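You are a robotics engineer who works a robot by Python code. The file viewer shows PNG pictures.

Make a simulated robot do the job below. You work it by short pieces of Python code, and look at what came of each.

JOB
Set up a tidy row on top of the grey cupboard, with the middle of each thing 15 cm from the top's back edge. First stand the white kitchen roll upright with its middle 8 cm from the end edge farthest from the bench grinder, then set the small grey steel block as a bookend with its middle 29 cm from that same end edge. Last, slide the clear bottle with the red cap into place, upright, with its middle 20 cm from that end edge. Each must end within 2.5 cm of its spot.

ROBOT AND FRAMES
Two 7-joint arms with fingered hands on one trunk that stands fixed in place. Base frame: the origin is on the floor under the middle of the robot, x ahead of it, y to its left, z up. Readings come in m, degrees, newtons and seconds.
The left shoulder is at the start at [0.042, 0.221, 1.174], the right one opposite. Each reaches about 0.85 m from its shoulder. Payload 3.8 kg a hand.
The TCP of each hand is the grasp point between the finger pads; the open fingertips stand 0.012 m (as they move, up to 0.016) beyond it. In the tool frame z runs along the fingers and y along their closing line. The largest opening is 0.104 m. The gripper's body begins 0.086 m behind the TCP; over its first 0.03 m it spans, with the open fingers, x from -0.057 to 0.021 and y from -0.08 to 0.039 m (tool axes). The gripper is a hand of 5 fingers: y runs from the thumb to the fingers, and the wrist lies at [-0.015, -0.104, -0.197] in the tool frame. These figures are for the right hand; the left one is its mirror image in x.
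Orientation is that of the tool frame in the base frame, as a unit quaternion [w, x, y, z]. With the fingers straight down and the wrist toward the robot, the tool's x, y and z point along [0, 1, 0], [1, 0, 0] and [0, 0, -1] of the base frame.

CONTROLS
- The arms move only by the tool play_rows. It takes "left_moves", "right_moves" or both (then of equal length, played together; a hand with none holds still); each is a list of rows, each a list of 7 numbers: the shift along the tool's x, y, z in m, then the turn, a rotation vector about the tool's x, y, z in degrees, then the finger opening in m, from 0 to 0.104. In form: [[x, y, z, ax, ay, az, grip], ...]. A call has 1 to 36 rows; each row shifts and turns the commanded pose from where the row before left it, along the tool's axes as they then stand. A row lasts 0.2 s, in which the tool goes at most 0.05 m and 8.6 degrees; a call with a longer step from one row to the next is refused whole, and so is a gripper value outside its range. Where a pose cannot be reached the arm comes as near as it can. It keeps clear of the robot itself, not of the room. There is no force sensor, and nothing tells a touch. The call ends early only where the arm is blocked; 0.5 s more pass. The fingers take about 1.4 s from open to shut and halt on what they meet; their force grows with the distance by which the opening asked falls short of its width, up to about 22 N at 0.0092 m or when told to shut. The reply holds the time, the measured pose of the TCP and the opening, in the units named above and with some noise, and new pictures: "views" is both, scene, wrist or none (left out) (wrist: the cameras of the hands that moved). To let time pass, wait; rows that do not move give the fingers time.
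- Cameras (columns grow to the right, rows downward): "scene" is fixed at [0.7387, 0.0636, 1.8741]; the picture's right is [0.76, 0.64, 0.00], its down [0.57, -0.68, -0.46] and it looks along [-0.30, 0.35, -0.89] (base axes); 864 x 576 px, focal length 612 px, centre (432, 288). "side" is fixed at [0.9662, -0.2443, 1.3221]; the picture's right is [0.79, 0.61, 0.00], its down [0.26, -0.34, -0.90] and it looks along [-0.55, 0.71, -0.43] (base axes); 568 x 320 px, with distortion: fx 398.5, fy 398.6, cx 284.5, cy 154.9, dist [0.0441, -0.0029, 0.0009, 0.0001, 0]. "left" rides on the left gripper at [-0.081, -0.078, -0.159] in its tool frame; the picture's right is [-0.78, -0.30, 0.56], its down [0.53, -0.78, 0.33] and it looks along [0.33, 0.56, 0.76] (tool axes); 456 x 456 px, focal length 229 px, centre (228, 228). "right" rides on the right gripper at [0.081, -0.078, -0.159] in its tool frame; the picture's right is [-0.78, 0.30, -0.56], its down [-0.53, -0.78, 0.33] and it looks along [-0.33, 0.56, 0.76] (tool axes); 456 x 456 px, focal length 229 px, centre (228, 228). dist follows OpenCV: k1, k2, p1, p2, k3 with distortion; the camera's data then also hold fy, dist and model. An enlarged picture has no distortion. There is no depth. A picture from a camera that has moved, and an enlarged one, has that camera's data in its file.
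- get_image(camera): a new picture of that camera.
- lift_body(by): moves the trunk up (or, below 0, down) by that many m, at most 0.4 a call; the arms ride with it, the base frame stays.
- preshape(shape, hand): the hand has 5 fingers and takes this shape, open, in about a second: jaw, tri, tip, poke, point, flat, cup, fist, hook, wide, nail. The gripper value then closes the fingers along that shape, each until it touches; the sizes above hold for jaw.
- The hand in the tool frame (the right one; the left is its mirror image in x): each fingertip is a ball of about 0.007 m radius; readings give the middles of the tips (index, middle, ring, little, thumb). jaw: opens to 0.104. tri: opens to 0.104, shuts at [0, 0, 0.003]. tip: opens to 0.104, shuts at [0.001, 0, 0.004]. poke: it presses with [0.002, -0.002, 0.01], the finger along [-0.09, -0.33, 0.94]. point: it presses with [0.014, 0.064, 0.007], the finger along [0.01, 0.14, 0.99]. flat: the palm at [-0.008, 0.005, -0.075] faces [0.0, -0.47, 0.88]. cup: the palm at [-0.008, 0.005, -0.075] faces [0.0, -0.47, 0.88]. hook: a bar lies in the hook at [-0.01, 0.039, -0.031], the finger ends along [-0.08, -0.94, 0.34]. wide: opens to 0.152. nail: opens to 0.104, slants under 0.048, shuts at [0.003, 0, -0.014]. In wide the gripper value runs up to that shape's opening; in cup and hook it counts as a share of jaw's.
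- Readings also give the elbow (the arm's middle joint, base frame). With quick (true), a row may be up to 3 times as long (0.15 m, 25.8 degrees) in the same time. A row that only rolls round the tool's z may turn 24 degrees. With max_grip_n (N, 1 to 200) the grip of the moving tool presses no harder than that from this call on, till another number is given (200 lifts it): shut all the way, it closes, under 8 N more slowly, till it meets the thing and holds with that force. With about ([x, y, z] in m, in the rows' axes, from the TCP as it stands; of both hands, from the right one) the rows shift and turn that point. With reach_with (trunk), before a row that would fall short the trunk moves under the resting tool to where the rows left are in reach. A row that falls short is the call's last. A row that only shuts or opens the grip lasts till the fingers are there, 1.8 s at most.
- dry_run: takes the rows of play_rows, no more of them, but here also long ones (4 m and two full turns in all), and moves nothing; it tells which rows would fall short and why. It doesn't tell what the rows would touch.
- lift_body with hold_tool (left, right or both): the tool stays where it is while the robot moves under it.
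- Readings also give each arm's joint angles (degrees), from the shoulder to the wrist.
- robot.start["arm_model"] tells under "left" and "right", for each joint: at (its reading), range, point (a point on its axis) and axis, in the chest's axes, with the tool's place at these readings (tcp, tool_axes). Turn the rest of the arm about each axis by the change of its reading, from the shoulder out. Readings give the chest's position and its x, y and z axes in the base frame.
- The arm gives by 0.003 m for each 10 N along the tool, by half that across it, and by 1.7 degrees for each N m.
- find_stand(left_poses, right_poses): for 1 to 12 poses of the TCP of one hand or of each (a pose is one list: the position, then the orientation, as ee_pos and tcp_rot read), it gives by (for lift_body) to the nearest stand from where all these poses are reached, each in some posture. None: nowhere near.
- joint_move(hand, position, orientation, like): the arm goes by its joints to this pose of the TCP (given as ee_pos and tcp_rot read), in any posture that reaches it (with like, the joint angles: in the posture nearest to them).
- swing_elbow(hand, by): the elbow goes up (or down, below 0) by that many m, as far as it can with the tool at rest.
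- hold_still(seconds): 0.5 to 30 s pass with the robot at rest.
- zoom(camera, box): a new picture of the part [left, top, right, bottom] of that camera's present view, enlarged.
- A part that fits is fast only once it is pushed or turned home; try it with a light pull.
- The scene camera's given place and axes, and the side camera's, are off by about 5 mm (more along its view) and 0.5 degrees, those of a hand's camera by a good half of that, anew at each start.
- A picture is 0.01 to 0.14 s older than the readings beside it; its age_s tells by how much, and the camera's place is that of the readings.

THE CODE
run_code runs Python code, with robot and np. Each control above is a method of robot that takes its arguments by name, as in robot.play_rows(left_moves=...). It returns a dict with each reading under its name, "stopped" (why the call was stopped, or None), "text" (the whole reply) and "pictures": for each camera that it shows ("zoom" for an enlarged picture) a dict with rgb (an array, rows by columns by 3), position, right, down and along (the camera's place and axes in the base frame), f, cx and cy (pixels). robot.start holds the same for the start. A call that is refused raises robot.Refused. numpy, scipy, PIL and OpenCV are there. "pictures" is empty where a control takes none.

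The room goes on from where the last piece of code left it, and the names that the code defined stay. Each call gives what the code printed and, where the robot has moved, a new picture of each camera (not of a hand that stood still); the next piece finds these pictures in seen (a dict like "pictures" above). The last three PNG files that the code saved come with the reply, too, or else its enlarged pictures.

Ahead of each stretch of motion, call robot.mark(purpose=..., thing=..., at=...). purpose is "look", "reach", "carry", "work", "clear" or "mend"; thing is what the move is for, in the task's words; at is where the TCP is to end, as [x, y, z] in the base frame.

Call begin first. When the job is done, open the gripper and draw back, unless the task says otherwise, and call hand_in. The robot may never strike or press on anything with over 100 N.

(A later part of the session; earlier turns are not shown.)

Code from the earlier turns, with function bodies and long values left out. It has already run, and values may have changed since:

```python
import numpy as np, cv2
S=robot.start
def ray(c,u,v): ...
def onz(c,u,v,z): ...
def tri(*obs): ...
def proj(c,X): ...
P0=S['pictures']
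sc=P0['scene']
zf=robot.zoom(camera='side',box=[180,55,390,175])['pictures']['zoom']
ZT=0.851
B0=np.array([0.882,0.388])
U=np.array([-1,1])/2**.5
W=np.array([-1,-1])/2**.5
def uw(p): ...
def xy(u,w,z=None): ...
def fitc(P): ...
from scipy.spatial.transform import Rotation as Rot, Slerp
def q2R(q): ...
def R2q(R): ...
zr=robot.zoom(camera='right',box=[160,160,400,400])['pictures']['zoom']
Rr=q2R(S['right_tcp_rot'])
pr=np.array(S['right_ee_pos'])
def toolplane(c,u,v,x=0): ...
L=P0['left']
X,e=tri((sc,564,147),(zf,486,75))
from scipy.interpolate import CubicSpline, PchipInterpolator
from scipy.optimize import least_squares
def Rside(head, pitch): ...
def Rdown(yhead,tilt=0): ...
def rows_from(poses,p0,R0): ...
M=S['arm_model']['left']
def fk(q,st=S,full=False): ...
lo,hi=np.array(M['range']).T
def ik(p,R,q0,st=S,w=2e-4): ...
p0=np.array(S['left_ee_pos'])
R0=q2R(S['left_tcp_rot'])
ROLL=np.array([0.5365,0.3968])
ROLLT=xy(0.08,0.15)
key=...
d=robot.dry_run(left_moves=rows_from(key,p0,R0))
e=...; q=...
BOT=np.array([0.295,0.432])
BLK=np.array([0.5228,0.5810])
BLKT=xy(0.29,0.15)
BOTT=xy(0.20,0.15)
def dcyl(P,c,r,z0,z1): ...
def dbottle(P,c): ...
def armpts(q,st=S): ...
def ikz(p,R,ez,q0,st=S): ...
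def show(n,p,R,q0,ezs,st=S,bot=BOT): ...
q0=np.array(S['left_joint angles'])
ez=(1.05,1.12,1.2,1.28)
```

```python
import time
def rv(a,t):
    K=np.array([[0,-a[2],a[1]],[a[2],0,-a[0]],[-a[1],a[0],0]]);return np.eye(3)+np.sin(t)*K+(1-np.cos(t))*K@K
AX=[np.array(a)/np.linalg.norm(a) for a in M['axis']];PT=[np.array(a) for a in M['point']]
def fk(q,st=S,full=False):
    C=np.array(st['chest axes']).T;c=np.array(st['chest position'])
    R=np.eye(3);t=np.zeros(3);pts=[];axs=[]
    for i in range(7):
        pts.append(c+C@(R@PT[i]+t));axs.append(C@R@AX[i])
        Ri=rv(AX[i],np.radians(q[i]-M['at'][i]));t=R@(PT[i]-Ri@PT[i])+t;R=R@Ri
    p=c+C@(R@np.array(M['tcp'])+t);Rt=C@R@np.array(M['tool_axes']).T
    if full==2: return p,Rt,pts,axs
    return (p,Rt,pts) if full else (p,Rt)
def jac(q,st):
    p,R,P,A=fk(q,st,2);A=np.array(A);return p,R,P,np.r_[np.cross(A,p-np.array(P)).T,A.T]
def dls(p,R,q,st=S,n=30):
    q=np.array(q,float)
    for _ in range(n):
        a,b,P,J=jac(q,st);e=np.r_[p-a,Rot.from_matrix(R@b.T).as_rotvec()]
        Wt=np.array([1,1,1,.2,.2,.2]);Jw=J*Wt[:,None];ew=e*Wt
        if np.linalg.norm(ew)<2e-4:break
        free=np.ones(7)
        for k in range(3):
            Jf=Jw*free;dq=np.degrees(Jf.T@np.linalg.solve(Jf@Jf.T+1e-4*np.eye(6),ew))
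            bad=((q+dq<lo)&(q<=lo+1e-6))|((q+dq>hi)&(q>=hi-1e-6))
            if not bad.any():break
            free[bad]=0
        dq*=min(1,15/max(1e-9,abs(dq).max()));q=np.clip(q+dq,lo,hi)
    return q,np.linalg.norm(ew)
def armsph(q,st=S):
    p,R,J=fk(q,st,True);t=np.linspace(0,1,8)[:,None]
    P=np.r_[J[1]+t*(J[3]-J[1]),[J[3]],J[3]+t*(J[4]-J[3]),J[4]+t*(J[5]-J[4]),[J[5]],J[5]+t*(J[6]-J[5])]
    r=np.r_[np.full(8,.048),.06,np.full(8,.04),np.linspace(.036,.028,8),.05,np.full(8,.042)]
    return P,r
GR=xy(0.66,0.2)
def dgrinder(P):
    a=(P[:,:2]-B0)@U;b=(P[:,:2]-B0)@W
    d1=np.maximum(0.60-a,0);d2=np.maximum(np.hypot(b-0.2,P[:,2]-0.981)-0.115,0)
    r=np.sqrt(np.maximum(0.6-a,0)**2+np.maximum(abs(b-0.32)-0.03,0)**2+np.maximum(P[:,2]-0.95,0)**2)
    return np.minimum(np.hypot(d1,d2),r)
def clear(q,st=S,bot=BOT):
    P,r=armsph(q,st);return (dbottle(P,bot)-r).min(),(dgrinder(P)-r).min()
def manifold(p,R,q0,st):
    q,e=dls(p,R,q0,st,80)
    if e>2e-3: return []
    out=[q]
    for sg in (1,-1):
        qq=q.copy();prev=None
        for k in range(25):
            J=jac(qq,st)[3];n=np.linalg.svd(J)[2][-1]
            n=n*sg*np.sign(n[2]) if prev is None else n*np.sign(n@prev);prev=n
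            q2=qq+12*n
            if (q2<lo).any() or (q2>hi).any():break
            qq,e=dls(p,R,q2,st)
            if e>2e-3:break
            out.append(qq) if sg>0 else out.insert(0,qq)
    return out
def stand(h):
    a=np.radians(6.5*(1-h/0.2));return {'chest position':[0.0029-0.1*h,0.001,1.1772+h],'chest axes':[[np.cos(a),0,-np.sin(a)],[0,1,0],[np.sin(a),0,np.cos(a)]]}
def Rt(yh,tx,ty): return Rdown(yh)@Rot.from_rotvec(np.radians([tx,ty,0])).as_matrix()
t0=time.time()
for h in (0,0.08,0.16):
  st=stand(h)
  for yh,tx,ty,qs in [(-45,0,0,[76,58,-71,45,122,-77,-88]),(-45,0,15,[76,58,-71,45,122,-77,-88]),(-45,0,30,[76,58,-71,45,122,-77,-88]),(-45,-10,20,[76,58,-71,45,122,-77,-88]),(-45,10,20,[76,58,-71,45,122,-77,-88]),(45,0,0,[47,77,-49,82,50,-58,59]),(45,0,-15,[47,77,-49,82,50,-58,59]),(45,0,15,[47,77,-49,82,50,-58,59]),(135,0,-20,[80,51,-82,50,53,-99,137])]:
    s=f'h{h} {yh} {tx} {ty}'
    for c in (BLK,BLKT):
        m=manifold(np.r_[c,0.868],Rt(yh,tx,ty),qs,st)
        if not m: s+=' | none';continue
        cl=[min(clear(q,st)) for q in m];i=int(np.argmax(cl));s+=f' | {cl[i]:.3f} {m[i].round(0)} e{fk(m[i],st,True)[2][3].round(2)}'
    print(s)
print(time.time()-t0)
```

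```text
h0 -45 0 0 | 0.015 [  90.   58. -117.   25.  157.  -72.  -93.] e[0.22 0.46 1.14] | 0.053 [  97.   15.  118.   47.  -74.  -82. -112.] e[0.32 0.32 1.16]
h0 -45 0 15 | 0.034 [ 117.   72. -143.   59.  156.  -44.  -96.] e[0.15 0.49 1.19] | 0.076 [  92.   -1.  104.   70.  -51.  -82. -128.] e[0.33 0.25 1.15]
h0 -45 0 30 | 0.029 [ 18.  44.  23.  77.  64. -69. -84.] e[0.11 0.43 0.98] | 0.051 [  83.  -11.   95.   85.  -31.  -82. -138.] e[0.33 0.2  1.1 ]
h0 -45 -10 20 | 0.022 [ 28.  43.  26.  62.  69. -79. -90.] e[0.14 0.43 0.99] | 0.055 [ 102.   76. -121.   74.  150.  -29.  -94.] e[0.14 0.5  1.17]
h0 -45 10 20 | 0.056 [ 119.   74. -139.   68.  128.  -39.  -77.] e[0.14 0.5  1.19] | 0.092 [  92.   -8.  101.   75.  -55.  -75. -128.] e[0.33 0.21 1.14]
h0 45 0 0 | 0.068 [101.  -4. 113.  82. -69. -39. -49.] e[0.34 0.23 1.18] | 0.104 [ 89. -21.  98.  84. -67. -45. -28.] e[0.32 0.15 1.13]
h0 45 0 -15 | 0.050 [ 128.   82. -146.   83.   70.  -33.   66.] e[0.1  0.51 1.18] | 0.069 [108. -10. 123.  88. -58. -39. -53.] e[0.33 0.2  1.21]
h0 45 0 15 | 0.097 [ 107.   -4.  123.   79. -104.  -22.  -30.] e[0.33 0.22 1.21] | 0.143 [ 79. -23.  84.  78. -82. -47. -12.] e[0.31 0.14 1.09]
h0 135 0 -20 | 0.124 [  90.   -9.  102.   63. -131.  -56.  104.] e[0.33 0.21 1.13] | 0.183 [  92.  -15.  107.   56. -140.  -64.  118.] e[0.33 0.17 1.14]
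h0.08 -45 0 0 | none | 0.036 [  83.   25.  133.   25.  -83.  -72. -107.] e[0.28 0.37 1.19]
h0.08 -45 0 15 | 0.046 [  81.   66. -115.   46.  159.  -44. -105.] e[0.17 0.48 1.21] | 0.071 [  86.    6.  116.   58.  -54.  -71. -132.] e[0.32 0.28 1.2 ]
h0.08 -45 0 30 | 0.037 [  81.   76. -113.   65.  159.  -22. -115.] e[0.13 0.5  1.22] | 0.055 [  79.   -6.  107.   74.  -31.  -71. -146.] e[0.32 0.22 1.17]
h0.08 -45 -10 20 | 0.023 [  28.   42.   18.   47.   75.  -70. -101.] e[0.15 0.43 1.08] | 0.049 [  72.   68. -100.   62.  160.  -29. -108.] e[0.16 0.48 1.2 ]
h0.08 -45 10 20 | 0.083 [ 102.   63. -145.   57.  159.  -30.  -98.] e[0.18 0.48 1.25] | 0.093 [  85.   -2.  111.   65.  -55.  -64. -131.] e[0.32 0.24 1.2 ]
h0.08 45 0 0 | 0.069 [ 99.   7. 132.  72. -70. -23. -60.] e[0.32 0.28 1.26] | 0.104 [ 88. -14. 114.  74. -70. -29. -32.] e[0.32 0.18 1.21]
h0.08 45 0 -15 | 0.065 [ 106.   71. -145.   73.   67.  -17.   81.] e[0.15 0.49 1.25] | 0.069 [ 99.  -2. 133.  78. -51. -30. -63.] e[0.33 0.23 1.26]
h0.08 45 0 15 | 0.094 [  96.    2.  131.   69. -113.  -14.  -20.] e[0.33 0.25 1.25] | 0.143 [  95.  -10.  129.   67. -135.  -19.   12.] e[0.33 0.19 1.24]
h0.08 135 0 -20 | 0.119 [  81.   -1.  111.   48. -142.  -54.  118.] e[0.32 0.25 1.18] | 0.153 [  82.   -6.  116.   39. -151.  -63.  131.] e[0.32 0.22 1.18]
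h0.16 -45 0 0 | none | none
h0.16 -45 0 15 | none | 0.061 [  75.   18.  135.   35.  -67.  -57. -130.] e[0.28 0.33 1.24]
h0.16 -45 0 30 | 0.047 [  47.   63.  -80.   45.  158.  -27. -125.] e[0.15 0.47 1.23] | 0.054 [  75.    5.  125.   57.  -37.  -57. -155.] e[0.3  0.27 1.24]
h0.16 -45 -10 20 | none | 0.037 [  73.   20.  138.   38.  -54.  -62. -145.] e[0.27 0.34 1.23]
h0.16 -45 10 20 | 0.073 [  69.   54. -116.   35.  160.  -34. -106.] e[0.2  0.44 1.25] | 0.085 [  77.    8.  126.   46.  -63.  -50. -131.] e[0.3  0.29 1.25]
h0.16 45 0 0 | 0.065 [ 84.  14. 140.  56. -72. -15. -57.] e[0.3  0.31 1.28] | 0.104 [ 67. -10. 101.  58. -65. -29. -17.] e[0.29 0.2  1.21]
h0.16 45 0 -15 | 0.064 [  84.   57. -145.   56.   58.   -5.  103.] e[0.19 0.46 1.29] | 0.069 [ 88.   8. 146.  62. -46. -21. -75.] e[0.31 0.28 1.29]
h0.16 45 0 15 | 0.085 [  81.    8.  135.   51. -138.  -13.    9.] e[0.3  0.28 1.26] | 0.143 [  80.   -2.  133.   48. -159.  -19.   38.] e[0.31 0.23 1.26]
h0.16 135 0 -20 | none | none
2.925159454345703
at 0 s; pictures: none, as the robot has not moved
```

```python
def path(keys,p0,R0,g0,vmax=0.03,wmax=7.0,ease=True):
    # keys: (p,R,g); smooth spline through keys, sampled into rows of 0.2 s
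    P=np.array([p0]+[k[0] for k in keys]);Rs=Rot.from_matrix([R0]+[k[1] for k in keys]);G=np.array([g0]+[k[2] for k in keys])
    d=np.maximum(np.linalg.norm(np.diff(P,axis=0),axis=1)/vmax,np.degrees((Rs[:-1].inv()*Rs[1:]).magnitude())/wmax)
    s=np.r_[0,np.cumsum(np.maximum(d,0.3))]
    fp=PchipInterpolator(s,P);fg=PchipInterpolator(s,G)
    Q=Rs.as_quat()
    for i in range(1,len(Q)):
        if Q[i]@Q[i-1]<0:Q[i]*=-1
    fq=PchipInterpolator(s,Q)
    ss=np.linspace(0,s[-1],600);pp=fp(ss);rr=Rot.from_quat(fq(ss))
    dd=np.maximum(np.linalg.norm(np.diff(pp,axis=0),axis=1)/vmax,np.degrees((rr[:-1].inv()*rr[1:]).magnitude())/wmax)+1e-9
    c=np.r_[0,np.cumsum(dd)];n=int(np.ceil(c[-1]+(1.6 if ease else 0)))
    w=np.ones(n)
    if ease and n>=4: w[0]=0.55;w[-1]=0.3;w[-2]=0.65
    t=np.interp(np.cumsum(w)/w.sum()*c[-1],c,ss)
    return [(fp(x),Rot.from_quat(fq(x)).as_matrix(),float(fg(x))) for x in t]
def sim(poses,q,st,bot=BOT,verbose=True,every=3):
    mn=9
    for i,(p,R,g) in enumerate(poses):
        q,e=dls(p,R,q,st);c=clear(q,st,bot);mn=min(mn,*c)
        if verbose and (i%every==0 or i==len(poses)-1): print(i,p.round(3),q.round(0),round(e,4),'elb',fk(q,st,True)[2][3].round(3),np.round(c,3))
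    return q,mn
for h in (0,0.1):
    st=stand(h);print('h',h)
    ps=p0+[0,0,h];q,_=dls(ps,R0,q0,st)
    A=path([(np.r_[ROLL,1.125],Rdown(0),.15),(np.r_[ROLL,1.056],Rdown(0),.15)],ps,R0,.15)
    q,m=sim(A,q,st)
    A=path([(np.r_[ROLL,1.075],Rdown(0),.15),(np.r_[ROLLT,1.075],Rdown(0),.15),(np.r_[ROLLT,1.056],Rdown(0),.15)],*A[-1])
    q,m=sim(A,q,st)
    Rb=Rt(-45,5,20)
    A=path([(np.r_[ROLLT,1.12],Rdown(0),.15),(np.r_[BLK*0.7+ROLLT*0.3,1.08],Rt(-35,5,15),.15),(np.r_[BLK,0.95],Rb,.15),(np.r_[BLK,0.868],Rb,.15)],*A[-1])
    q,m=sim(A,q,st)
    A=path([(np.r_[BLK,0.89],Rb,.15),(np.r_[BLKT,0.89],Rb,.15),(np.r_[BLKT,0.868],Rb,.15)],*A[-1])
    q,m=sim(A,q,st)
    for c in (BLK,BLKT):
        print('manifold')
        for qq in manifold(np.r_[c,0.868],Rb,q,st)[::2]: print('   ',qq.round(0),fk(qq,st,True)[2][3].round(3),np.round(clear(qq,st),3))
```

```text
h 0
0 [0.377 0.478 1.111] [  -1.   65.   51.  116.   75. -101.    5.] 0.0 elb [0.048 0.495 1.067] [0.125 0.139]
3 [0.451 0.441 1.12 ] [  3.  83.  33. 109.  83. -84.  15.] 0.0001 elb [0.066 0.514 1.154] [0.129 0.16 ]
6 [0.525 0.403 1.125] [-10. 111.  27.  98. 100. -60.  20.] 0.0001 elb [0.102 0.489 1.28 ] [0.174 0.232]
9 [0.536 0.397 1.064] [-16. 111.  24. 101.  95. -52.  24.] 0.0 elb [0.112 0.49  1.271] [0.137 0.21 ]
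10 [0.536 0.397 1.056] [-17. 111.  24. 101.  94. -51.  24.] 0.0001 elb [0.113 0.49  1.269] [0.131 0.206]
0 [0.536 0.397 1.071] [-16. 112.  24. 100.  96. -53.  23.] 0.0 elb [0.112 0.489 1.273] [0.142 0.213]
3 [0.61  0.373 1.075] [-33. 127.  33.  84. 108. -46.  20.] 0.0 elb [0.182 0.444 1.304] [0.164 0.244]
6 [0.687 0.349 1.075] [-49. 142.  42.  60. 118. -47.  11.] 0.0001 elb [0.255 0.387 1.29 ] [0.135 0.26 ]
9 [0.719 0.339 1.056] [-60. 147.  52.  47. 116. -50.   8.] 0.0001 elb [0.286 0.362 1.257] [0.106 0.259]
0 [0.719 0.339 1.072] [-60. 147.  55.  45. 115. -52.   7.] 0.0 elb [0.286 0.361 1.26 ] [0.109 0.261]
3 [0.695 0.368 1.115] [-59. 141.  66.  47. 107. -61.  -2.] 0.0 elb [0.268 0.386 1.264] [0.108 0.244]
6 [0.641 0.435 1.103] [-56. 126.  66.  59. 107. -62. -22.] 0.0 elb [0.221 0.441 1.253] [0.104 0.2  ]
9 [0.588 0.501 1.084] [-54. 114.  67.  66. 108. -65. -42.] 0.0 elb [0.173 0.478 1.233] [0.114 0.17 ]
12 [0.545 0.553 1.031] [-57. 103.  67.  71. 110. -62. -59.] 0.0 elb [0.128 0.501 1.203] [0.12  0.124]
15 [0.523 0.581 0.953] [-64.  98.  64.  71. 116. -53. -72.] 0.0 elb [0.109 0.508 1.182] [0.107 0.068]
18 [0.523 0.581 0.877] [-66. 102.  50.  68. 130. -41. -82.] 0.0 elb [0.127 0.503 1.18 ] [0.09 0.04]
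19 [0.523 0.581 0.868] [-66. 103.  48.  67. 133. -39. -84.] 0.0 elb [0.131 0.502 1.18 ] [0.088 0.039]
0 [0.523 0.581 0.883] [-63. 102.  47.  68. 130. -41. -81.] 0.0 elb [0.126 0.503 1.183] [0.091 0.043]
3 [0.557 0.515 0.89 ] [-60. 107.  45.  75. 123. -36. -67.] 0.0 elb [0.148 0.495 1.195] [0.059 0.088]
6 [0.571 0.487 0.868] [-64. 111.  45.  76. 123. -31. -64.] 0.0001 elb [0.168 0.486 1.195] [0.041 0.098]
manifold
    [-48. 112.  16.  67. 158. -34. -96.] [0.152 0.491 1.217] [0.087 0.055]
    [-55. 106.  31.  67. 144. -37. -88.] [0.139 0.498 1.197] [0.088 0.045]
    [-66. 103.  48.  67. 133. -39. -84.] [0.131 0.502 1.18 ] [0.088 0.039]
manifold
    [-49. 124.  14.  76. 162. -23. -86.] [0.199 0.46  1.245] [0.053 0.135]
    [-53. 119.  24.  76. 145. -25. -75.] [0.186 0.472 1.227] [0.048 0.122]
    [-59. 114.  37.  76. 130. -29. -67.] [0.173 0.483 1.206] [0.043 0.106]
h 0.1
0 [0.377 0.478 1.208] [  -2.   65.   48.  115.   74. -100.    5.] 0.0 elb [0.042 0.496 1.17 ] [0.185 0.194]
3 [0.451 0.44  1.197] [  2.  82.  27. 109.  80. -81.  15.] 0.0002 elb [0.058 0.513 1.246] [0.201 0.221]
6 [0.519 0.406 1.161] [-15. 111.  19. 102.  96. -51.  23.] 0.0001 elb [0.094 0.492 1.373] [0.211 0.295]
9 [0.536 0.397 1.083] [-28. 115.  18. 101.  91. -38.  29.] 0.0 elb [0.124 0.483 1.373] [0.163 0.268]
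11 [0.536 0.397 1.056] [-31. 115.  18. 100.  88. -34.  32.] 0.0002 elb [0.132 0.482 1.369] [0.145 0.256]
0 [0.536 0.397 1.071] [-29. 115.  18. 101.  90. -36.  30.] 0.0 elb [0.128 0.483 1.371] [0.155 0.263]
3 [0.61  0.373 1.075] [-47. 129.  30.  84. 103. -33.  25.] 0.0 elb [0.199 0.439 1.381] [0.201 0.295]
6 [0.687 0.349 1.075] [-63. 142.  42.  59. 116. -37.  13.] 0.0001 elb [0.264 0.386 1.351] [0.194 0.305]
9 [0.719 0.339 1.056] [-66. 147.  38.  55. 122. -31.  12.] 0.0148 elb [0.279 0.366 1.344] [0.189 0.313]
0 [0.719 0.339 1.072] [-66. 147.  40.  53. 121. -34.  11.] 0.0116 elb [0.279 0.365 1.345] [0.19  0.314]
3 [0.695 0.368 1.115] [-65. 142.  48.  51. 120. -45.  -3.] 0.0 elb [0.266 0.383 1.349] [0.192 0.305]
6 [0.641 0.435 1.103] [-61. 128.  49.  61. 118. -46. -24.] 0.0 elb [0.219 0.438 1.344] [0.191 0.271]
9 [0.588 0.501 1.084] [-60. 116.  51.  67. 118. -48. -46.] 0.0 elb [0.171 0.476 1.326] [0.187 0.226]
12 [0.545 0.553 1.031] [-64. 106.  52.  68. 122. -46. -66.] 0.0 elb [0.135 0.496 1.298] [0.161 0.161]
15 [0.523 0.581 0.953] [-66. 109.  35.  63. 149. -36. -92.] 0.0 elb [0.147 0.492 1.293] [0.132 0.086]
18 [0.523 0.581 0.877] [ -66.  114.   21.   69.  164.  -21. -101.] 0.0305 elb [0.163 0.484 1.295] [0.095 0.083]
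19 [0.523 0.581 0.868] [ -66.  114.   20.   70.  164.  -19. -101.] 0.0357 elb [0.164 0.484 1.295] [0.091 0.084]
0 [0.523 0.581 0.883] [ -66.  114.   22.   68.  164.  -22. -101.] 0.0269 elb [0.163 0.484 1.295] [0.098 0.082]
3 [0.557 0.515 0.89 ] [-66. 122.  21.  72. 164. -17. -93.] 0.0201 elb [0.195 0.464 1.307] [0.083 0.144]
6 [0.571 0.487 0.868] [-66. 127.  18.  75. 164. -11. -88.] 0.0341 elb [0.214 0.449 1.314] [0.072 0.17 ]
manifold
manifold
at 0 s; pictures: none, as the robot has not moved
```

```python
def dry(keys,p,R,lab=''):
    d=robot.dry_run(left_moves=rows_from(keys,p,R));print(lab,d['text'].split('\nleft fingertips')[0]);return d
for h in (0,0.1):
    o=np.array([0,0,-h]);g=.1
    K=[(np.r_[ROLL,1.125]+o,Rdown(0),g),(np.r_[ROLL,1.056]+o,Rdown(0),g),(np.r_[ROLL,1.075]+o,Rdown(0),g),(np.r_[ROLLT,1.075]+o,Rdown(0),g),(np.r_[ROLLT,1.056]+o,Rdown(0),g),(np.r_[ROLLT,1.12]+o,Rdown(0),g)]
    dry(K,p0,R0,f'h{h} roll')
    for Rb,nm in [(Rt(-45,5,20),'-45'),(Rt(45,0,-10),'45'),(Rt(135,0,-20),'135')]:
        Rm=Slerp([0,1],Rot.from_matrix([Rdown(0),Rb]))(0.6).as_matrix()
        K2=K+[(np.r_[BLK*0.7+ROLLT*0.3,1.1]+o,Rm,g),(np.r_[BLK,0.97]+o,Rb,g),(np.r_[BLK,0.868]+o,Rb,g),(np.r_[BLK,0.89]+o,Rb,g),(np.r_[BLKT,0.89]+o,Rb,g),(np.r_[BLKT,0.868]+o,Rb,g)]
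        dry(K2,p0,R0,f'h{h} block {nm}')
print(robot.find_stand(left_poses=[[*ROLLT,1.056,*R2q(Rdown(0))],[*BLK,0.868,*R2q(Rt(-45,0,0))],[*BOT,0.96,*R2q(Rside(-15,15))]])['text'])
print(robot.find_stand(right_poses=[[*ROLLT,1.056,*R2q(Rdown(40))]])['text'])
```

```text
h0 roll every row is in reach
h0 block -45 every row is in reach
h0 block 45 every row is in reach
h0 block 135 every row is in reach
h0.1 roll every row is in reach
h0.1 block -45 every row is in reach
h0.1 block 45 every row is in reach
h0.1 block 135 every row is in reach
by: None
by: None
at 0 s; pictures: scene, side
```

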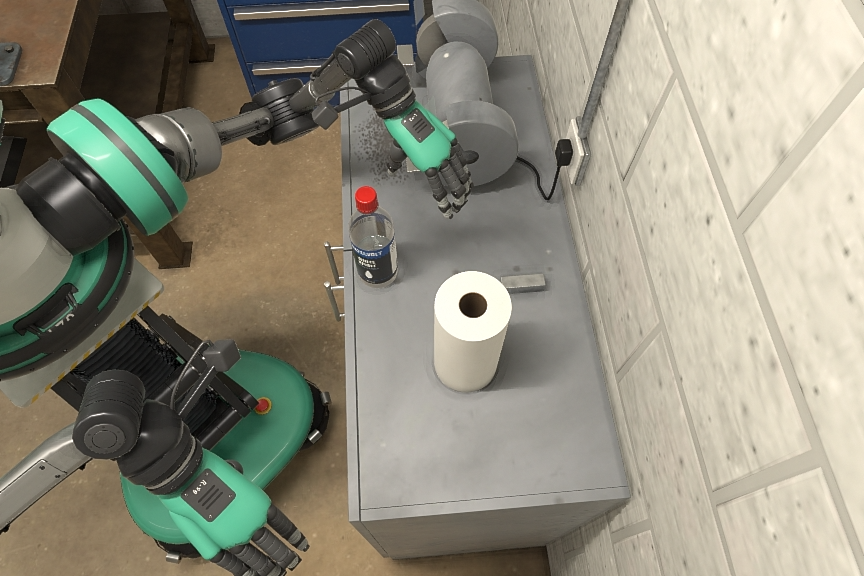

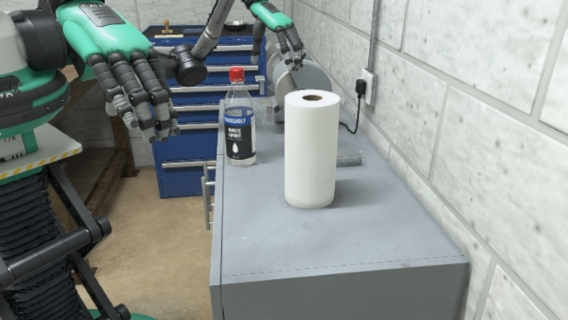

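```python
def fs(*poses): 
    return robot.find_stand(left_poses=[[*map(float,p),*R2q(R)] for p,R in poses])['text']
for hd in (-60,-45,-30,-15,0,20):
    print(hd,[ (pt,fs((np.r_[BOT,0.96],Rside(hd,pt)))) for pt in (10,25,40)])
print('final')
for hd in (-60,-45,-30,-15,0):
    print(hd,[ (pt,fs((np.r_[BOTT,0.96],Rside(hd,pt)))) for pt in (10,25,40)])
print(fs((np.r_[BLK,0.868],Rt(-45,0,0))),fs((np.r_[BLK,0.868],Rt(-45,5,20))),fs((np.r_[ROLLT,1.056],Rdown(0))))
for h in (0,0.1):
  st=stand(h)
  for hd,pt in [(-45,15),(-30,15),(-15,15),(0,15),(-30,35),(0,35)]:
    m=manifold(np.r_[BOT,0.96],Rside(hd,pt),[-30,40,10,130,0,-40,100],st)
    print(h,hd,pt,[(q.round(0).tolist(),fk(q,st,True)[2][3].round(2).tolist()) for q in (m[:1]+m[-1:])])
```

```text
-60 [(10, 'by: 0.0'), (25, 'by: 0.0'), (40, 'by: 0.0')]
-45 [(10, 'by: 0.0'), (25, 'by: 0.0'), (40, 'by: 0.0')]
-30 [(10, 'by: 0.0'), (25, 'by: 0.0'), (40, 'by: 0.1')]
-15 [(10, 'by: 0.0'), (25, 'by: 0.1'), (40, 'by: 0.1')]
0 [(10, 'by: 0.1'), (25, 'by: 0.1'), (40, 'by: 0.1')]
20 [(10, 'by: 0.1'), (25, 'by: 0.1'), (40, 'by: 0.1')]
final
-60 [(10, 'by: -0.1'), (25, 'by: -0.1'), (40, 'by: -0.1')]
-45 [(10, 'by: 0.0'), (25, 'by: 0.0'), (40, 'by: 0.0')]
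-30 [(10, 'by: 0.0'), (25, 'by: 0.0'), (40, 'by: 0.0')]
-15 [(10, 'by: 0.0'), (25, 'by: 0.0'), (40, 'by: 0.0')]
0 [(10, 'by: 0.0'), (25, 'by: 0.0'), (40, 'by: 0.0')]
by: -0.2 by: -0.2 by: -0.1
0 -45 15 [([-65.0, 22.0, 54.0, 128.0, -36.0, 29.0, 169.0], [-0.2, 0.35, 1.07]), ([-65.0, 22.0, 54.0, 128.0, -36.0, 29.0, 169.0], [-0.2, 0.35, 1.07])]
0 -30 15 []
0 -15 15 []
0 0 15 []
0 -30 35 []
0 0 35 []
0.1 -45 15 [([-66.0, 33.0, 36.0, 113.0, -4.0, 27.0, 130.0], [-0.18, 0.4, 1.17]), ([-48.0, 13.0, 44.0, 113.0, -55.0, 39.0, 168.0], [-0.17, 0.31, 1.08])]
0.1 -30 15 [([-66.0, 25.0, 32.0, 122.0, 26.0, 15.0, 97.0], [-0.2, 0.36, 1.16]), ([-50.0, 3.0, 40.0, 122.0, -62.0, 24.0, 171.0], [-0.19, 0.26, 1.08])]
0.1 -15 15 [([-64.0, 18.0, 25.0, 128.0, 90.0, 18.0, 28.0], [-0.21, 0.33, 1.14]), ([-53.0, -1.0, 32.0, 128.0, -60.0, 3.0, 166.0], [-0.2, 0.23, 1.09])]
0.1 0 15 [([-53.0, -4.0, 23.0, 132.0, -70.0, -18.0, 171.0], [-0.19, 0.21, 1.09]), ([-43.0, -23.0, 32.0, 132.0, 13.0, -5.0, 77.0], [-0.15, 0.12, 1.07])]
0.1 -30 35 [([-66.0, 21.0, 40.0, 133.0, 40.0, -13.0, 73.0], [-0.21, 0.34, 1.16]), ([-22.0, -19.0, 59.0, 133.0, 59.0, -60.0, 15.0], [-0.07, 0.15, 1.01])]
0.1 0 35 [([-64.0, 28.0, 22.0, 143.0, -33.0, -52.0, 150.0], [-0.19, 0.37, 1.15]), ([-41.0, -20.0, 31.0, 143.0, -4.0, -34.0, 81.0], [-0.14, 0.14, 1.06])]
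at 0 s; pictures: scene, side
```

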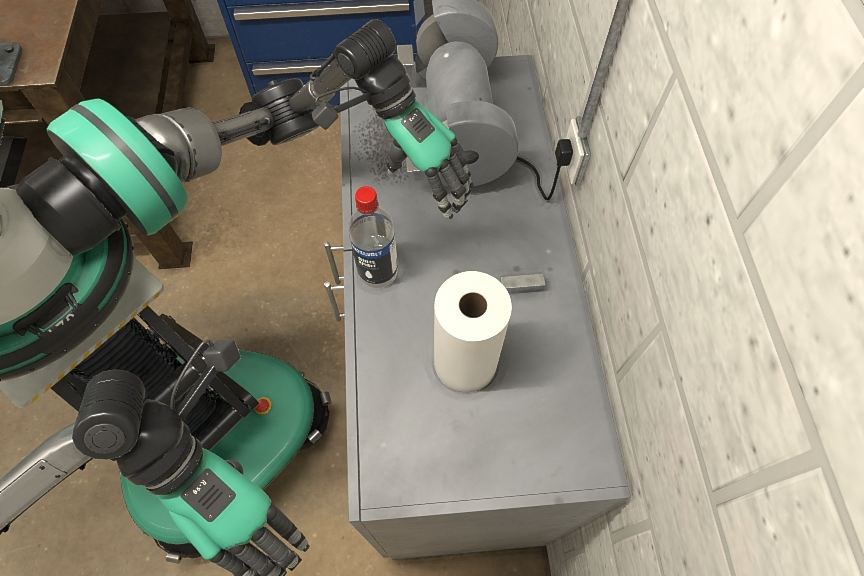

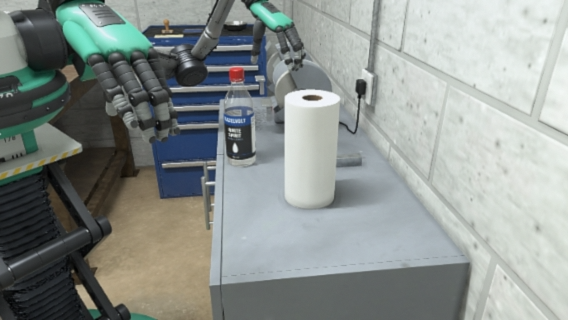

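```python
WR=np.array([0.015,-0.104,-0.197]);sh=np.array([0.0424,0.222,1.173])
def probe(d,L):
    d=d/np.linalg.norm(d);f=np.array([0,0.602,0.799]);R=Rot.align_vectors([d,[0,1,0]],[f,[1,0,0]],weights=[100,1])[0].as_matrix()
    t=fs((sh+d*L-R@WR,R)).split(':')[1].strip();return t
t0=time.time()
for el in (80,55,30,0,-30):
    d=np.array([np.cos(np.radians(el)),0,np.sin(np.radians(el))]);out=[];last=None
    for L in np.arange(0.55,0.84,0.01):
        t=probe(d,L)
        if t!=last: out.append((round(L,2),t));last=t
        if t=='None':break
    print(el,out,round(time.time()-t0))
```

```text
80 [(np.float64(0.55), '0.1'), (np.float64(0.61), '0.2'), (np.float64(0.79), 'None')] 2
55 [(np.float64(0.55), '0.1'), (np.float64(0.58), '0.2'), (np.float64(0.73), 'None')] 3
30 [(np.float64(0.55), '0.2'), (np.float64(0.64), 'None')] 4
0 [(np.float64(0.55), '-0.1'), (np.float64(0.58), '-0.2'), (np.float64(0.63), 'None')] 4
-30 [(np.float64(0.55), '-0.1'), (np.float64(0.59), '-0.2'), (np.float64(0.77), 'None')] 6
at 0 s; pictures: scene, side
```

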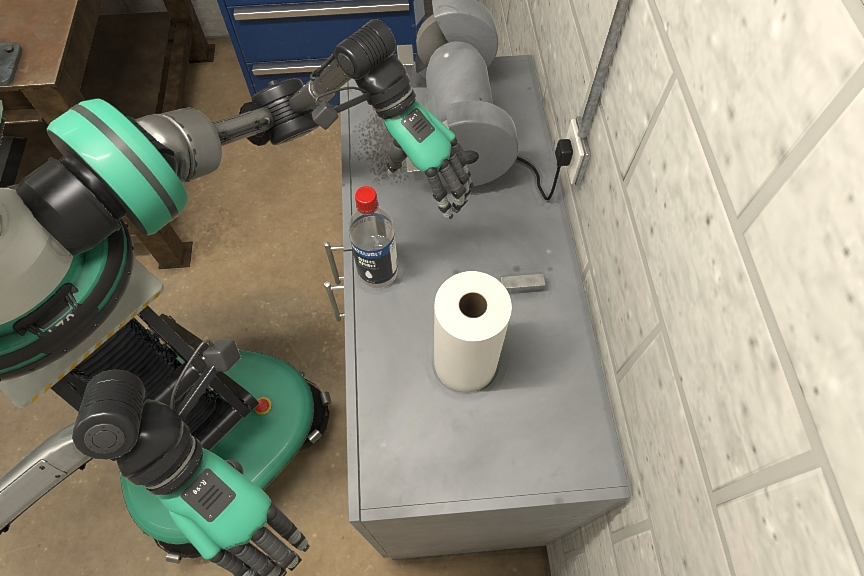

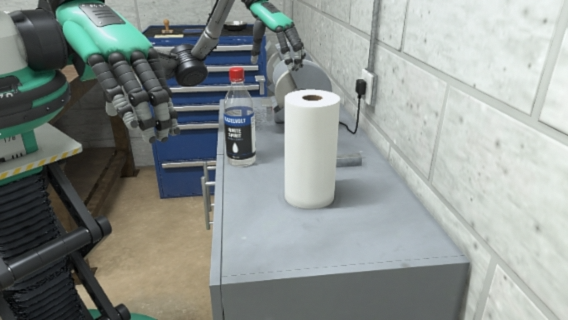

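```python
def rep(r):
    print('stopped',r['stopped'],'t',r['time'])
    print('tcp',r['left_ee_pos'],r['left_tcp_rot'],'open',r['left_opening'],'q',r['left_joint angles'],'elb',r['left_elbow'])
    print('tips',r['left_fingertips']);print('chest',r['chest position'],r['chest axes'][0],'clear',np.round(clear(r['left_joint angles'],r),3))
def cur(r): return np.array(r['left_ee_pos']),q2R(r['left_tcp_rot'])
Rg=Rdown(8);OFF=np.array([0.006,0.005,0])
G1=np.r_[ROLL,1.055]-Rg@OFF
robot.mark(purpose='reach',thing='white kitchen roll',at=G1.tolist())
r=robot.lift_body(by=0.08);rep(r)
r=robot.preshape(shape='wide',hand='left');rep(r)
p,R=cur(r)
A=path([(G1+[-0.035,0.018,0.095],Rg,0.152),(G1+[0,0,0.055],Rg,0.152)],p,R,0.152)
rows=rows_from(A,p,R);print(len(rows),robot.dry_run(left_moves=rows)['text'][:200])
r=robot.play_rows(left_moves=rows);rep(r);CMD=A[-1];print(CMD[0])
```

```text
stopped None t 1.5
tcp [0.3626, 0.4863, 1.1874] [0.0, 0.707, 0.707, -0.002] open 0.1038 q [9.4, 58.1, 43.1, 113.9, 67.8, -108.1, 1.0] elb [0.0602, 0.4782, 1.1227]
tips [[-0.0064, 0.0578, 0.0036], [0.0112, 0.0589, 0.0047], [0.0283, 0.0594, 0.0], [0.0431, 0.0567, -0.0186], [0.0002, -0.0589, 0.0022]]
chest [-0.0177, -0.0004, 1.2569] [0.999, 0.0, -0.0445] clear [0.152 0.172]
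stopped None t 2.4
tcp [0.3616, 0.4863, 1.1891] [0.0, 0.707, 0.707, -0.002] open 0.1484 q [9.5, 58.2, 43.1, 113.9, 67.9, -108.1, 1.1] elb [0.0602, 0.4782, 1.1227]
tips [[-0.006, 0.0824, -0.0127], [0.0112, 0.0799, -0.0108], [0.0278, 0.0816, -0.0151], [0.0437, 0.0731, -0.0328], [0.0007, -0.083, -0.0145]]
chest [-0.0175, -0.0003, 1.2568] [0.999, 0.0, -0.0447] clear [0.152 0.172]
9 every row is in reach
left fingertips at the last pose, as now bent (base frame): [[0.615, 0.395, 1.123], [0.611, 0.412, 1.121], [0.61, 0.429, 1.125], [0.599, 0.443, 1.143], [0.451, 0.378, 1.124]]
stopped None t 4.7
tcp [0.534, 0.3901, 1.1097] [-0.001, 0.656, 0.755, 0.002] open 0.1521 q [43.1, 60.1, -18.4, 101.0, 53.1, -85.2, 25.5] elb [0.1461, 0.4704, 1.1594]
tips [[-0.006, 0.0821, -0.0146], [0.0109, 0.0828, -0.0124], [0.0277, 0.0836, -0.0172], [0.0446, 0.0771, -0.0365], [0.0, -0.0837, -0.0156]]
chest [-0.0168, 0.0005, 1.2592] [0.9991, 0.0, -0.0435] clear [0.068 0.144]
[0.5324 0.3902 1.11  ]
at 5 s; pictures: scene, right, left, side
```

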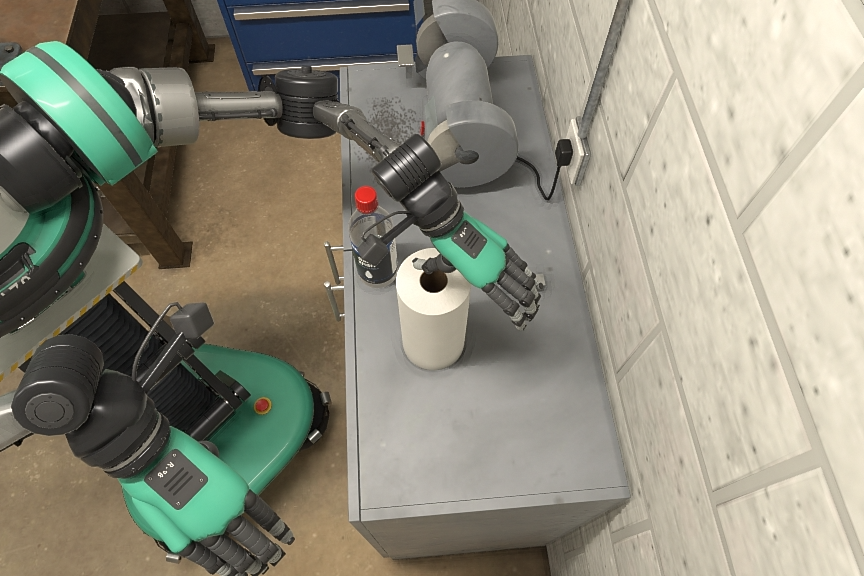

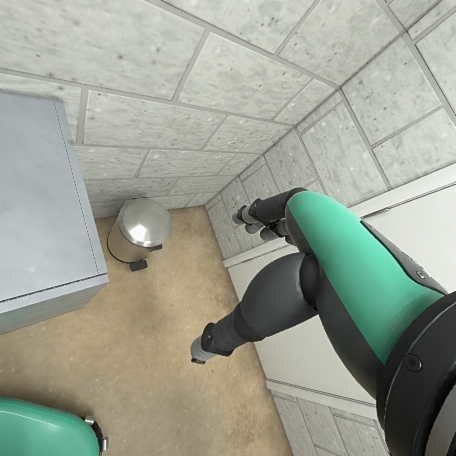

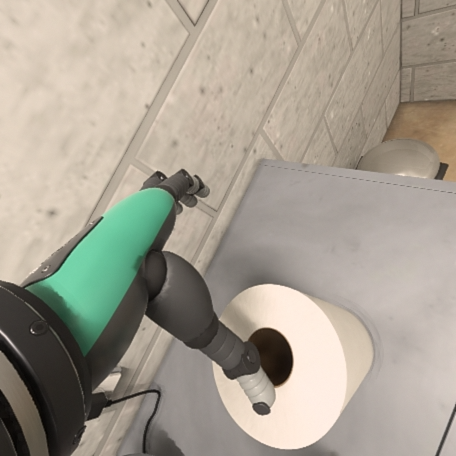

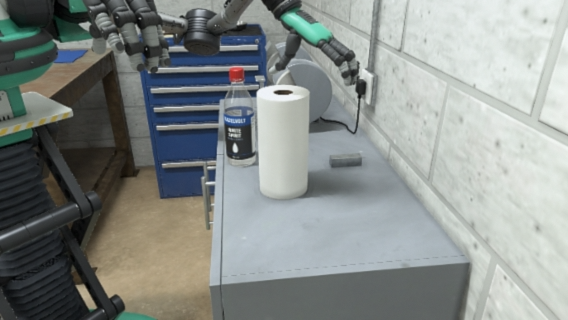

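```python
L=seen['left'];sc2=seen['scene'];sd2=seen['side']
za=robot.zoom(camera='scene',box=[330,220,570,380])['pictures']['zoom']
zb=robot.zoom(camera='side',box=[190,50,400,230])['pictures']['zoom']
zc=robot.zoom(camera='left',box=[195,266,385,456])['pictures']['zoom']
print(tri((sc2,433,281),(sd2,283,92),(L,268,357)))
```

```text
(array([0.4678, 0.3909, 1.081 ]), [0.0025, 0.0042, 0.0018])
at 5 s; pictures: 157_zoom.png, 158_zoom.png, 159_zoom.png
```

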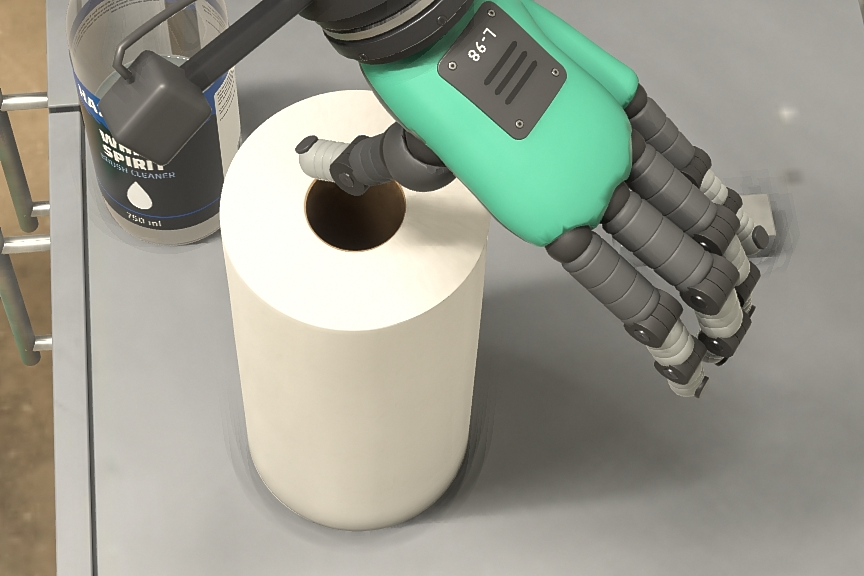

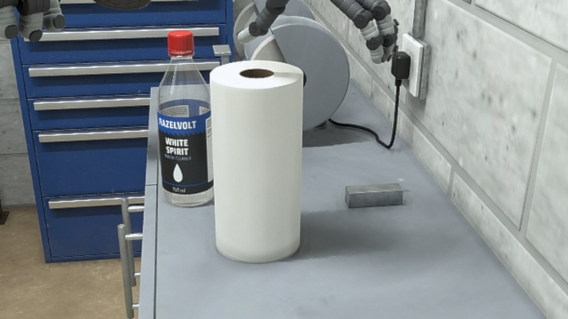

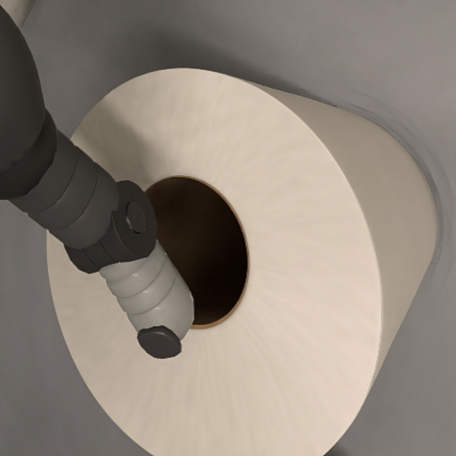

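```python
def edgefit(c,c0,r0,z,angs,rng=0.008):
    g=cv2.GaussianBlur(c['rgb'].astype(np.float32).mean(2),(0,0),1.0);P=[]
    for a in np.radians(angs):
        rr=np.linspace(r0-rng,r0+rng,81);X=np.c_[c0[0]+rr*np.cos(a),c0[1]+rr*np.sin(a),np.full(81,z)]
        uv=np.array([proj(c,x) for x in X]).astype(np.float32)
        if (uv<2).any() or (uv[:,0]>g.shape[1]-3).any() or (uv[:,1]>g.shape[0]-3).any():continue
        v=cv2.remap(g,uv[None,:,0].copy(),uv[None,:,1].copy(),cv2.INTER_LINEAR)[0];i=np.argmax(abs(np.gradient(v)));P.append(X[i])
    P=np.array(P)
    for _ in range(4):
        cc,r=fitc(P);e=abs(np.linalg.norm(P[:,:2]-cc,axis=1)-r);P=P[e<=max(0.0007,np.percentile(e,75))]
    return cc,round(r,4),len(P)
for nm,c in (('left',L),('leftzoom',zc),('scene',za)):
    print(nm,edgefit(c,np.array([0.467,0.391]),0.055,1.081,np.arange(0,360,6)),edgefit(c,np.array([0.467,0.391]),0.02,1.081,np.arange(0,360,6)))
print('corner from left cam',onz(L,263,159,ZT),uw(onz(L,263,159,ZT)))
def swivel(q,st):
    J=fk(q,st,True)[2];a=J[5]-J[1];a/=np.linalg.norm(a);e=J[3]-J[1];e-=a*(e@a);d=np.array([0,0,-1.]);d-=a*(d@a)
    return np.degrees(np.arctan2(np.cross(d,e)@a,d@e))
print('swivel',swivel(S['left_joint angles'],S),swivel([9.5,58.2,43.1,113.9,67.9,-108.1,1.1],r),swivel(r['left_joint angles'],r))
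ROLL=np.array([0.467,0.391]);G1=np.r_[ROLL,1.055]-Rg@OFF
for nm,pp in (('grasp',G1),('mid',(G1+np.r_[ROLLT,1.09])/2),('target',np.r_[ROLLT,1.055]-Rg@OFF)):
    print(nm)
    for qq in manifold(pp,Rg,r['left_joint angles'],r)[::3]: print('   ',qq.round(0),round(swivel(qq,r)),fk(qq,r,True)[2][3].round(3),np.round(clear(qq,r),3))
```

```text
left (array([0.4675, 0.3893]), np.float64(0.0559), 37) (array([0.4676, 0.3899]), np.float64(0.0207), 42)
leftzoom (array([0.4585, 0.3886]), np.float64(0.0557), 33) (array([0.459 , 0.3886]), np.float64(0.0202), 29)
scene (array([0.4588, 0.3883]), np.float64(0.0543), 19) (array([0.4589, 0.3897]), np.float64(0.0196), 19)
corner from left cam [0.8777 0.3879 0.851 ] [0.003  0.0031]
swivel 41.4485369421605 34.385216301507974 56.60913657448838
grasp
    [ 146.   89. -144.  118.   66.  -60.   43.] 91 [0.054 0.513 1.26 ] [0.096 0.21 ]
    [ 120.   90. -119.  118.   65.  -60.   43.] 91 [0.054 0.513 1.258] [0.096 0.209]
    [ 95.  90. -93. 118.  65. -60.  43.] 90 [0.054 0.513 1.257] [0.096 0.209]
    [ 69.  90. -68. 118.  65. -60.  43.] 90 [0.054 0.513 1.257] [0.096 0.209]
    [ 44.  90. -42. 118.  65. -60.  43.] 90 [0.054 0.513 1.256] [0.096 0.208]
    [ 19.  89. -17. 118.  65. -61.  42.] 89 [0.054 0.513 1.252] [0.096 0.206]
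    [  6.  78.   1. 118.  60. -70.  37.] 77 [0.056 0.507 1.2  ] [0.097 0.181]
    [ 11.  54.   9. 118.  47. -87.  24.] 51 [0.077 0.461 1.098] [0.053 0.152]
    [  18.   32.   16.  118.   31. -100.    8.] 25 [0.114 0.383 1.03 ] [0.023 0.161]
    [  25.   12.   23.  118.   12. -107.  -10.] 1 [0.158 0.292 1.007] [0.043 0.224]
    [  35.   -7.   33.  118.   -8. -108.  -30.] -22 [0.201 0.204 1.025] [0.081 0.254]
    [  48.  -22.   47.  118.  -26. -103.  -48.] -45 [0.237 0.132 1.079] [0.096 0.254]
mid
    [ 131.   55. -141.   89.   86.  -43.   43.] 117 [0.18  0.451 1.352] [0.183 0.277]
    [ 113.   63. -115.   89.   76.  -53.   41.] 101 [0.176 0.468 1.301] [0.155 0.23 ]
    [ 92.  64. -88.  89.  68. -61.  38.] 89 [0.176 0.472 1.258] [0.122 0.195]
    [ 72.  62. -61.  89.  60. -69.  34.] 76 [0.178 0.467 1.215] [0.088 0.166]
    [ 55.  53. -35.  89.  49. -78.  27.] 59 [0.186 0.446 1.162] [0.043 0.146]
    [ 45.  38. -13.  89.  34. -88.  16.] 37 [0.202 0.398 1.106] [0.001 0.158]
    [ 44.  20.   5.  89.  15. -95.   1.] 12 [0.225 0.324 1.072] [0.034 0.21 ]
    [ 48.   2.  21.  89.  -6. -96. -15.] -13 [0.25  0.244 1.073] [0.097 0.286]
    [ 57. -13.  38.  89. -25. -92. -31.] -38 [0.271 0.171 1.109] [0.16  0.338]
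target
    [ 110.   27. -140.   44.  120.  -39.   19.] 134 [0.287 0.335 1.317] [0.171 0.317]
    [ 102.   32. -116.   44.   97.  -47.   23.] 112 [0.283 0.353 1.289] [0.138 0.285]
    [ 92.  34. -90.  44.  76. -55.  22.] 90 [0.282 0.36  1.255] [0.104 0.259]
    [ 81.  32. -63.  44.  57. -62.  18.] 67 [0.283 0.353 1.22 ] [0.075 0.246]
    [ 73.  26. -36.  44.  37. -68.  12.] 42 [0.286 0.332 1.19 ] [0.062 0.25 ]
    [ 69.  16. -11.  44.  15. -72.   3.] 17 [0.293 0.298 1.171] [0.076 0.273]
    [ 69.   6.  14.  44.  -7. -73.  -6.] -10 [0.3   0.258 1.168] [0.11 0.31]
    [ 73.  -4.  38.  44. -29. -70. -16.] -37 [0.307 0.221 1.185] [0.151 0.351]
    [ 81. -10.  63.  44. -50. -64. -23.] -63 [0.312 0.196 1.215] [0.187 0.386]
    [ 91. -13.  88.  44. -72. -57. -28.] -88 [0.314 0.187 1.253] [0.214 0.409]
    [101. -11. 113.  44. -94. -48. -30.] -113 [0.313 0.194 1.29 ] [0.231 0.416]
    [ 109.   -5.  136.   44. -119.  -40.  -26.] -137 [0.31  0.214 1.319] [0.237 0.415]
at 5 s; pictures: none, as the robot has not moved
```

```python
for k in range(3):
    g=robot.get_image(camera='left');c=g['pictures']['left']
    print(g.get('time'),edgefit(c,np.array([0.459,0.389]),0.0555,1.081,np.arange(0,360,6),0.012),edgefit(c,np.array([0.459,0.389]),0.02,1.081,np.arange(0,360,6),0.012))
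    time.sleep(0.3)
za=robot.zoom(camera='scene',box=[330,220,570,380])['pictures']['zoom']
zb=robot.zoom(camera='side',box=[190,50,400,230])['pictures']['zoom']
```

```text
None (array([0.4585, 0.3886]), np.float64(0.0559), 31) (array([0.4588, 0.3889]), np.float64(0.0205), 25)
None (array([0.4584, 0.3885]), np.float64(0.0559), 31) (array([0.4588, 0.3889]), np.float64(0.0205), 25)
None (array([0.4584, 0.3885]), np.float64(0.0559), 31) (array([0.4588, 0.3889]), np.float64(0.0205), 25)
at 5 s; pictures: 163_zoom.png, 164_zoom.png
```

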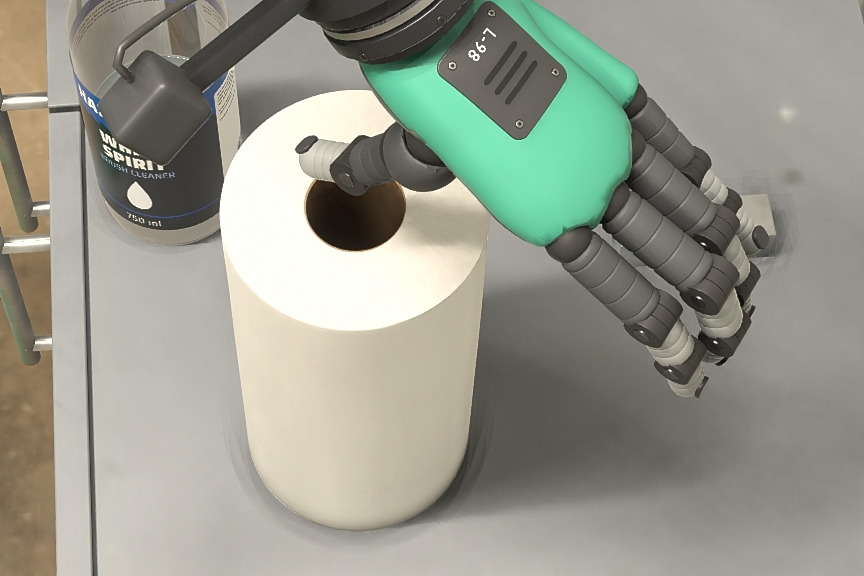

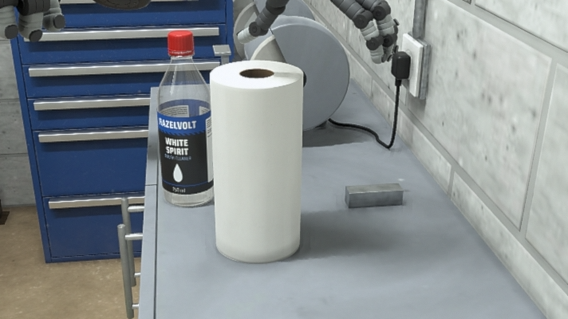

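```python
ROLL=np.array([0.4587,0.3888]);G1=np.r_[ROLL,1.054]-Rg@OFF
b=onz(za,362,529,ZT);print('base rim dist',np.linalg.norm(b[:2]-ROLL))
def go(keys,vmax=0.03,wmax=7.0,ease=True,**kw):
    global r,CMD
    A=path(keys,*CMD,vmax=vmax,wmax=wmax,ease=ease);rows=rows_from(A,CMD[0],CMD[1])
    t=robot.dry_run(left_moves=rows)['text'].split('\nleft fingertips')[0]
    if 'every row' not in t: print('NOT RUN',t);return
    r=robot.play_rows(left_moves=rows,**kw);CMD=A[-1];rep(r)
    p,R=cur(r);print(len(rows),'rows; err',p-CMD[0],np.degrees(Rot.from_matrix(CMD[1].T@R).as_rotvec()).round(1),'swivel',round(swivel(r['left_joint angles'],r)))
CMD=(np.array([0.5335,0.3902,1.11]),Rg,0.152)
robot.mark(purpose='reach',thing='white kitchen roll',at=G1.tolist())
go([(G1+[0.015,0,0.052],Rg,0.152),(G1+[0,0,0.03],Rg,0.152),(G1,Rg,0.152)],vmax=0.022)
```

```text
base rim dist 0.05291137720971119
stopped None t 7.1
tcp [0.4534, 0.3822, 1.0516] [-0.001, 0.656, 0.755, 0.002] open 0.1521 q [1.6, 72.3, 7.9, 119.9, 56.5, -74.0, 35.2] elb [0.0491, 0.5019, 1.1748]
tips [[-0.006, 0.0821, -0.0146], [0.0109, 0.0828, -0.0124], [0.0277, 0.0836, -0.0172], [0.0446, 0.0771, -0.0365], [0.0, -0.0837, -0.0156]]
chest [-0.0168, 0.0005, 1.2592] [0.9991, 0.0, -0.0435] clear [0.09  0.172]
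8 rows; err [-0.0012  0.     -0.0024] [-0.1  0.2 -0. ] swivel 71
at 7 s; pictures: scene, left, side
```

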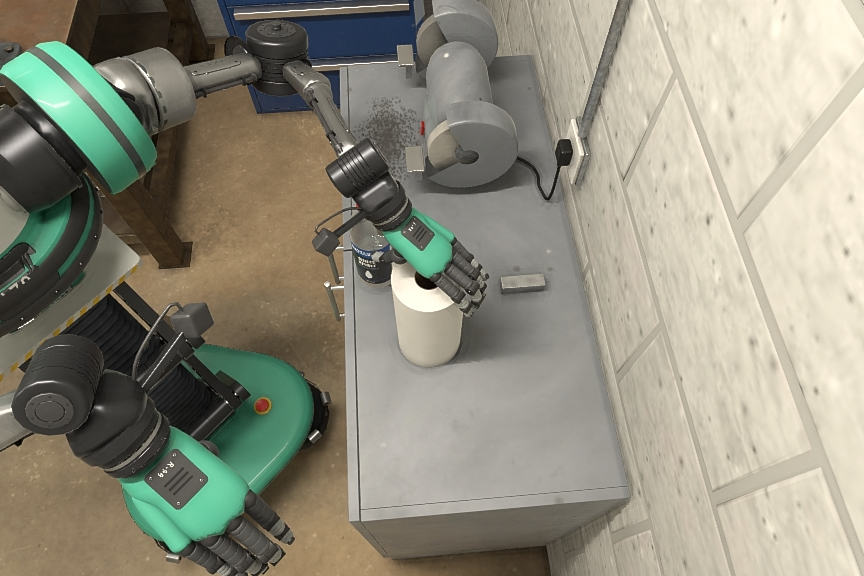

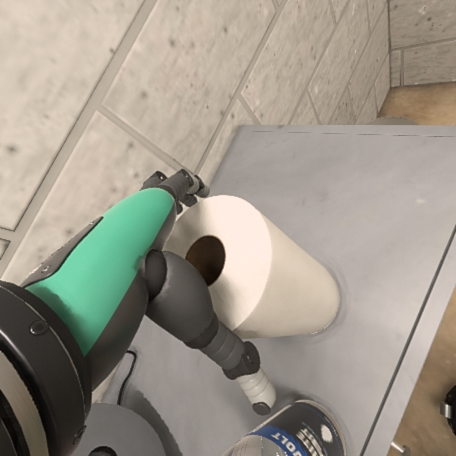

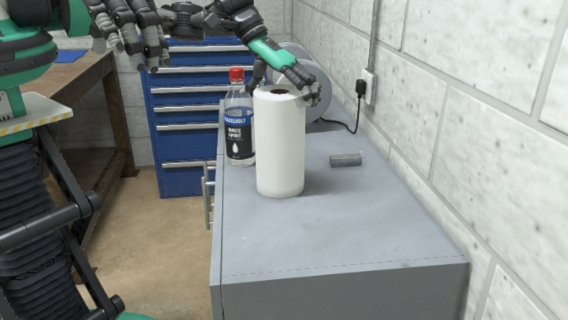

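```python
print(edgefit(seen['left'],ROLL,0.0555,1.081,np.arange(190,340,5),0.008))
r=robot.play_rows(left_moves=[[0,0,0,0,0,0,0.0]],max_grip_n=12);rep(r);CMD=(CMD[0],CMD[1],0.0)
zb=robot.zoom(camera='side',box=[220,40,360,130])['pictures']['zoom']
za=robot.zoom(camera='scene',box=[340,220,550,380])['pictures']['zoom']
```

```text
(array([0.4585, 0.3851]), np.float64(0.0543), 26)
stopped None t 9.4
tcp [0.4546, 0.3823, 1.0537] [-0.001, 0.656, 0.755, 0.003] open 0.117 q [1.7, 72.4, 7.9, 119.9, 56.5, -74.0, 35.2] elb [0.0491, 0.5019, 1.1748]
tips [[-0.0062, 0.0666, -0.0027], [0.0106, 0.0615, 0.0035], [0.0284, 0.0608, -0.0008], [0.0433, 0.058, -0.0196], [0.0006, -0.0582, 0.0005]]
chest [-0.0169, 0.0005, 1.2592] [0.9991, 0.0, -0.0434] clear [0.09  0.173]
at 9 s; pictures: scene, left, side, 169_zoom.png, 170_zoom.png
```

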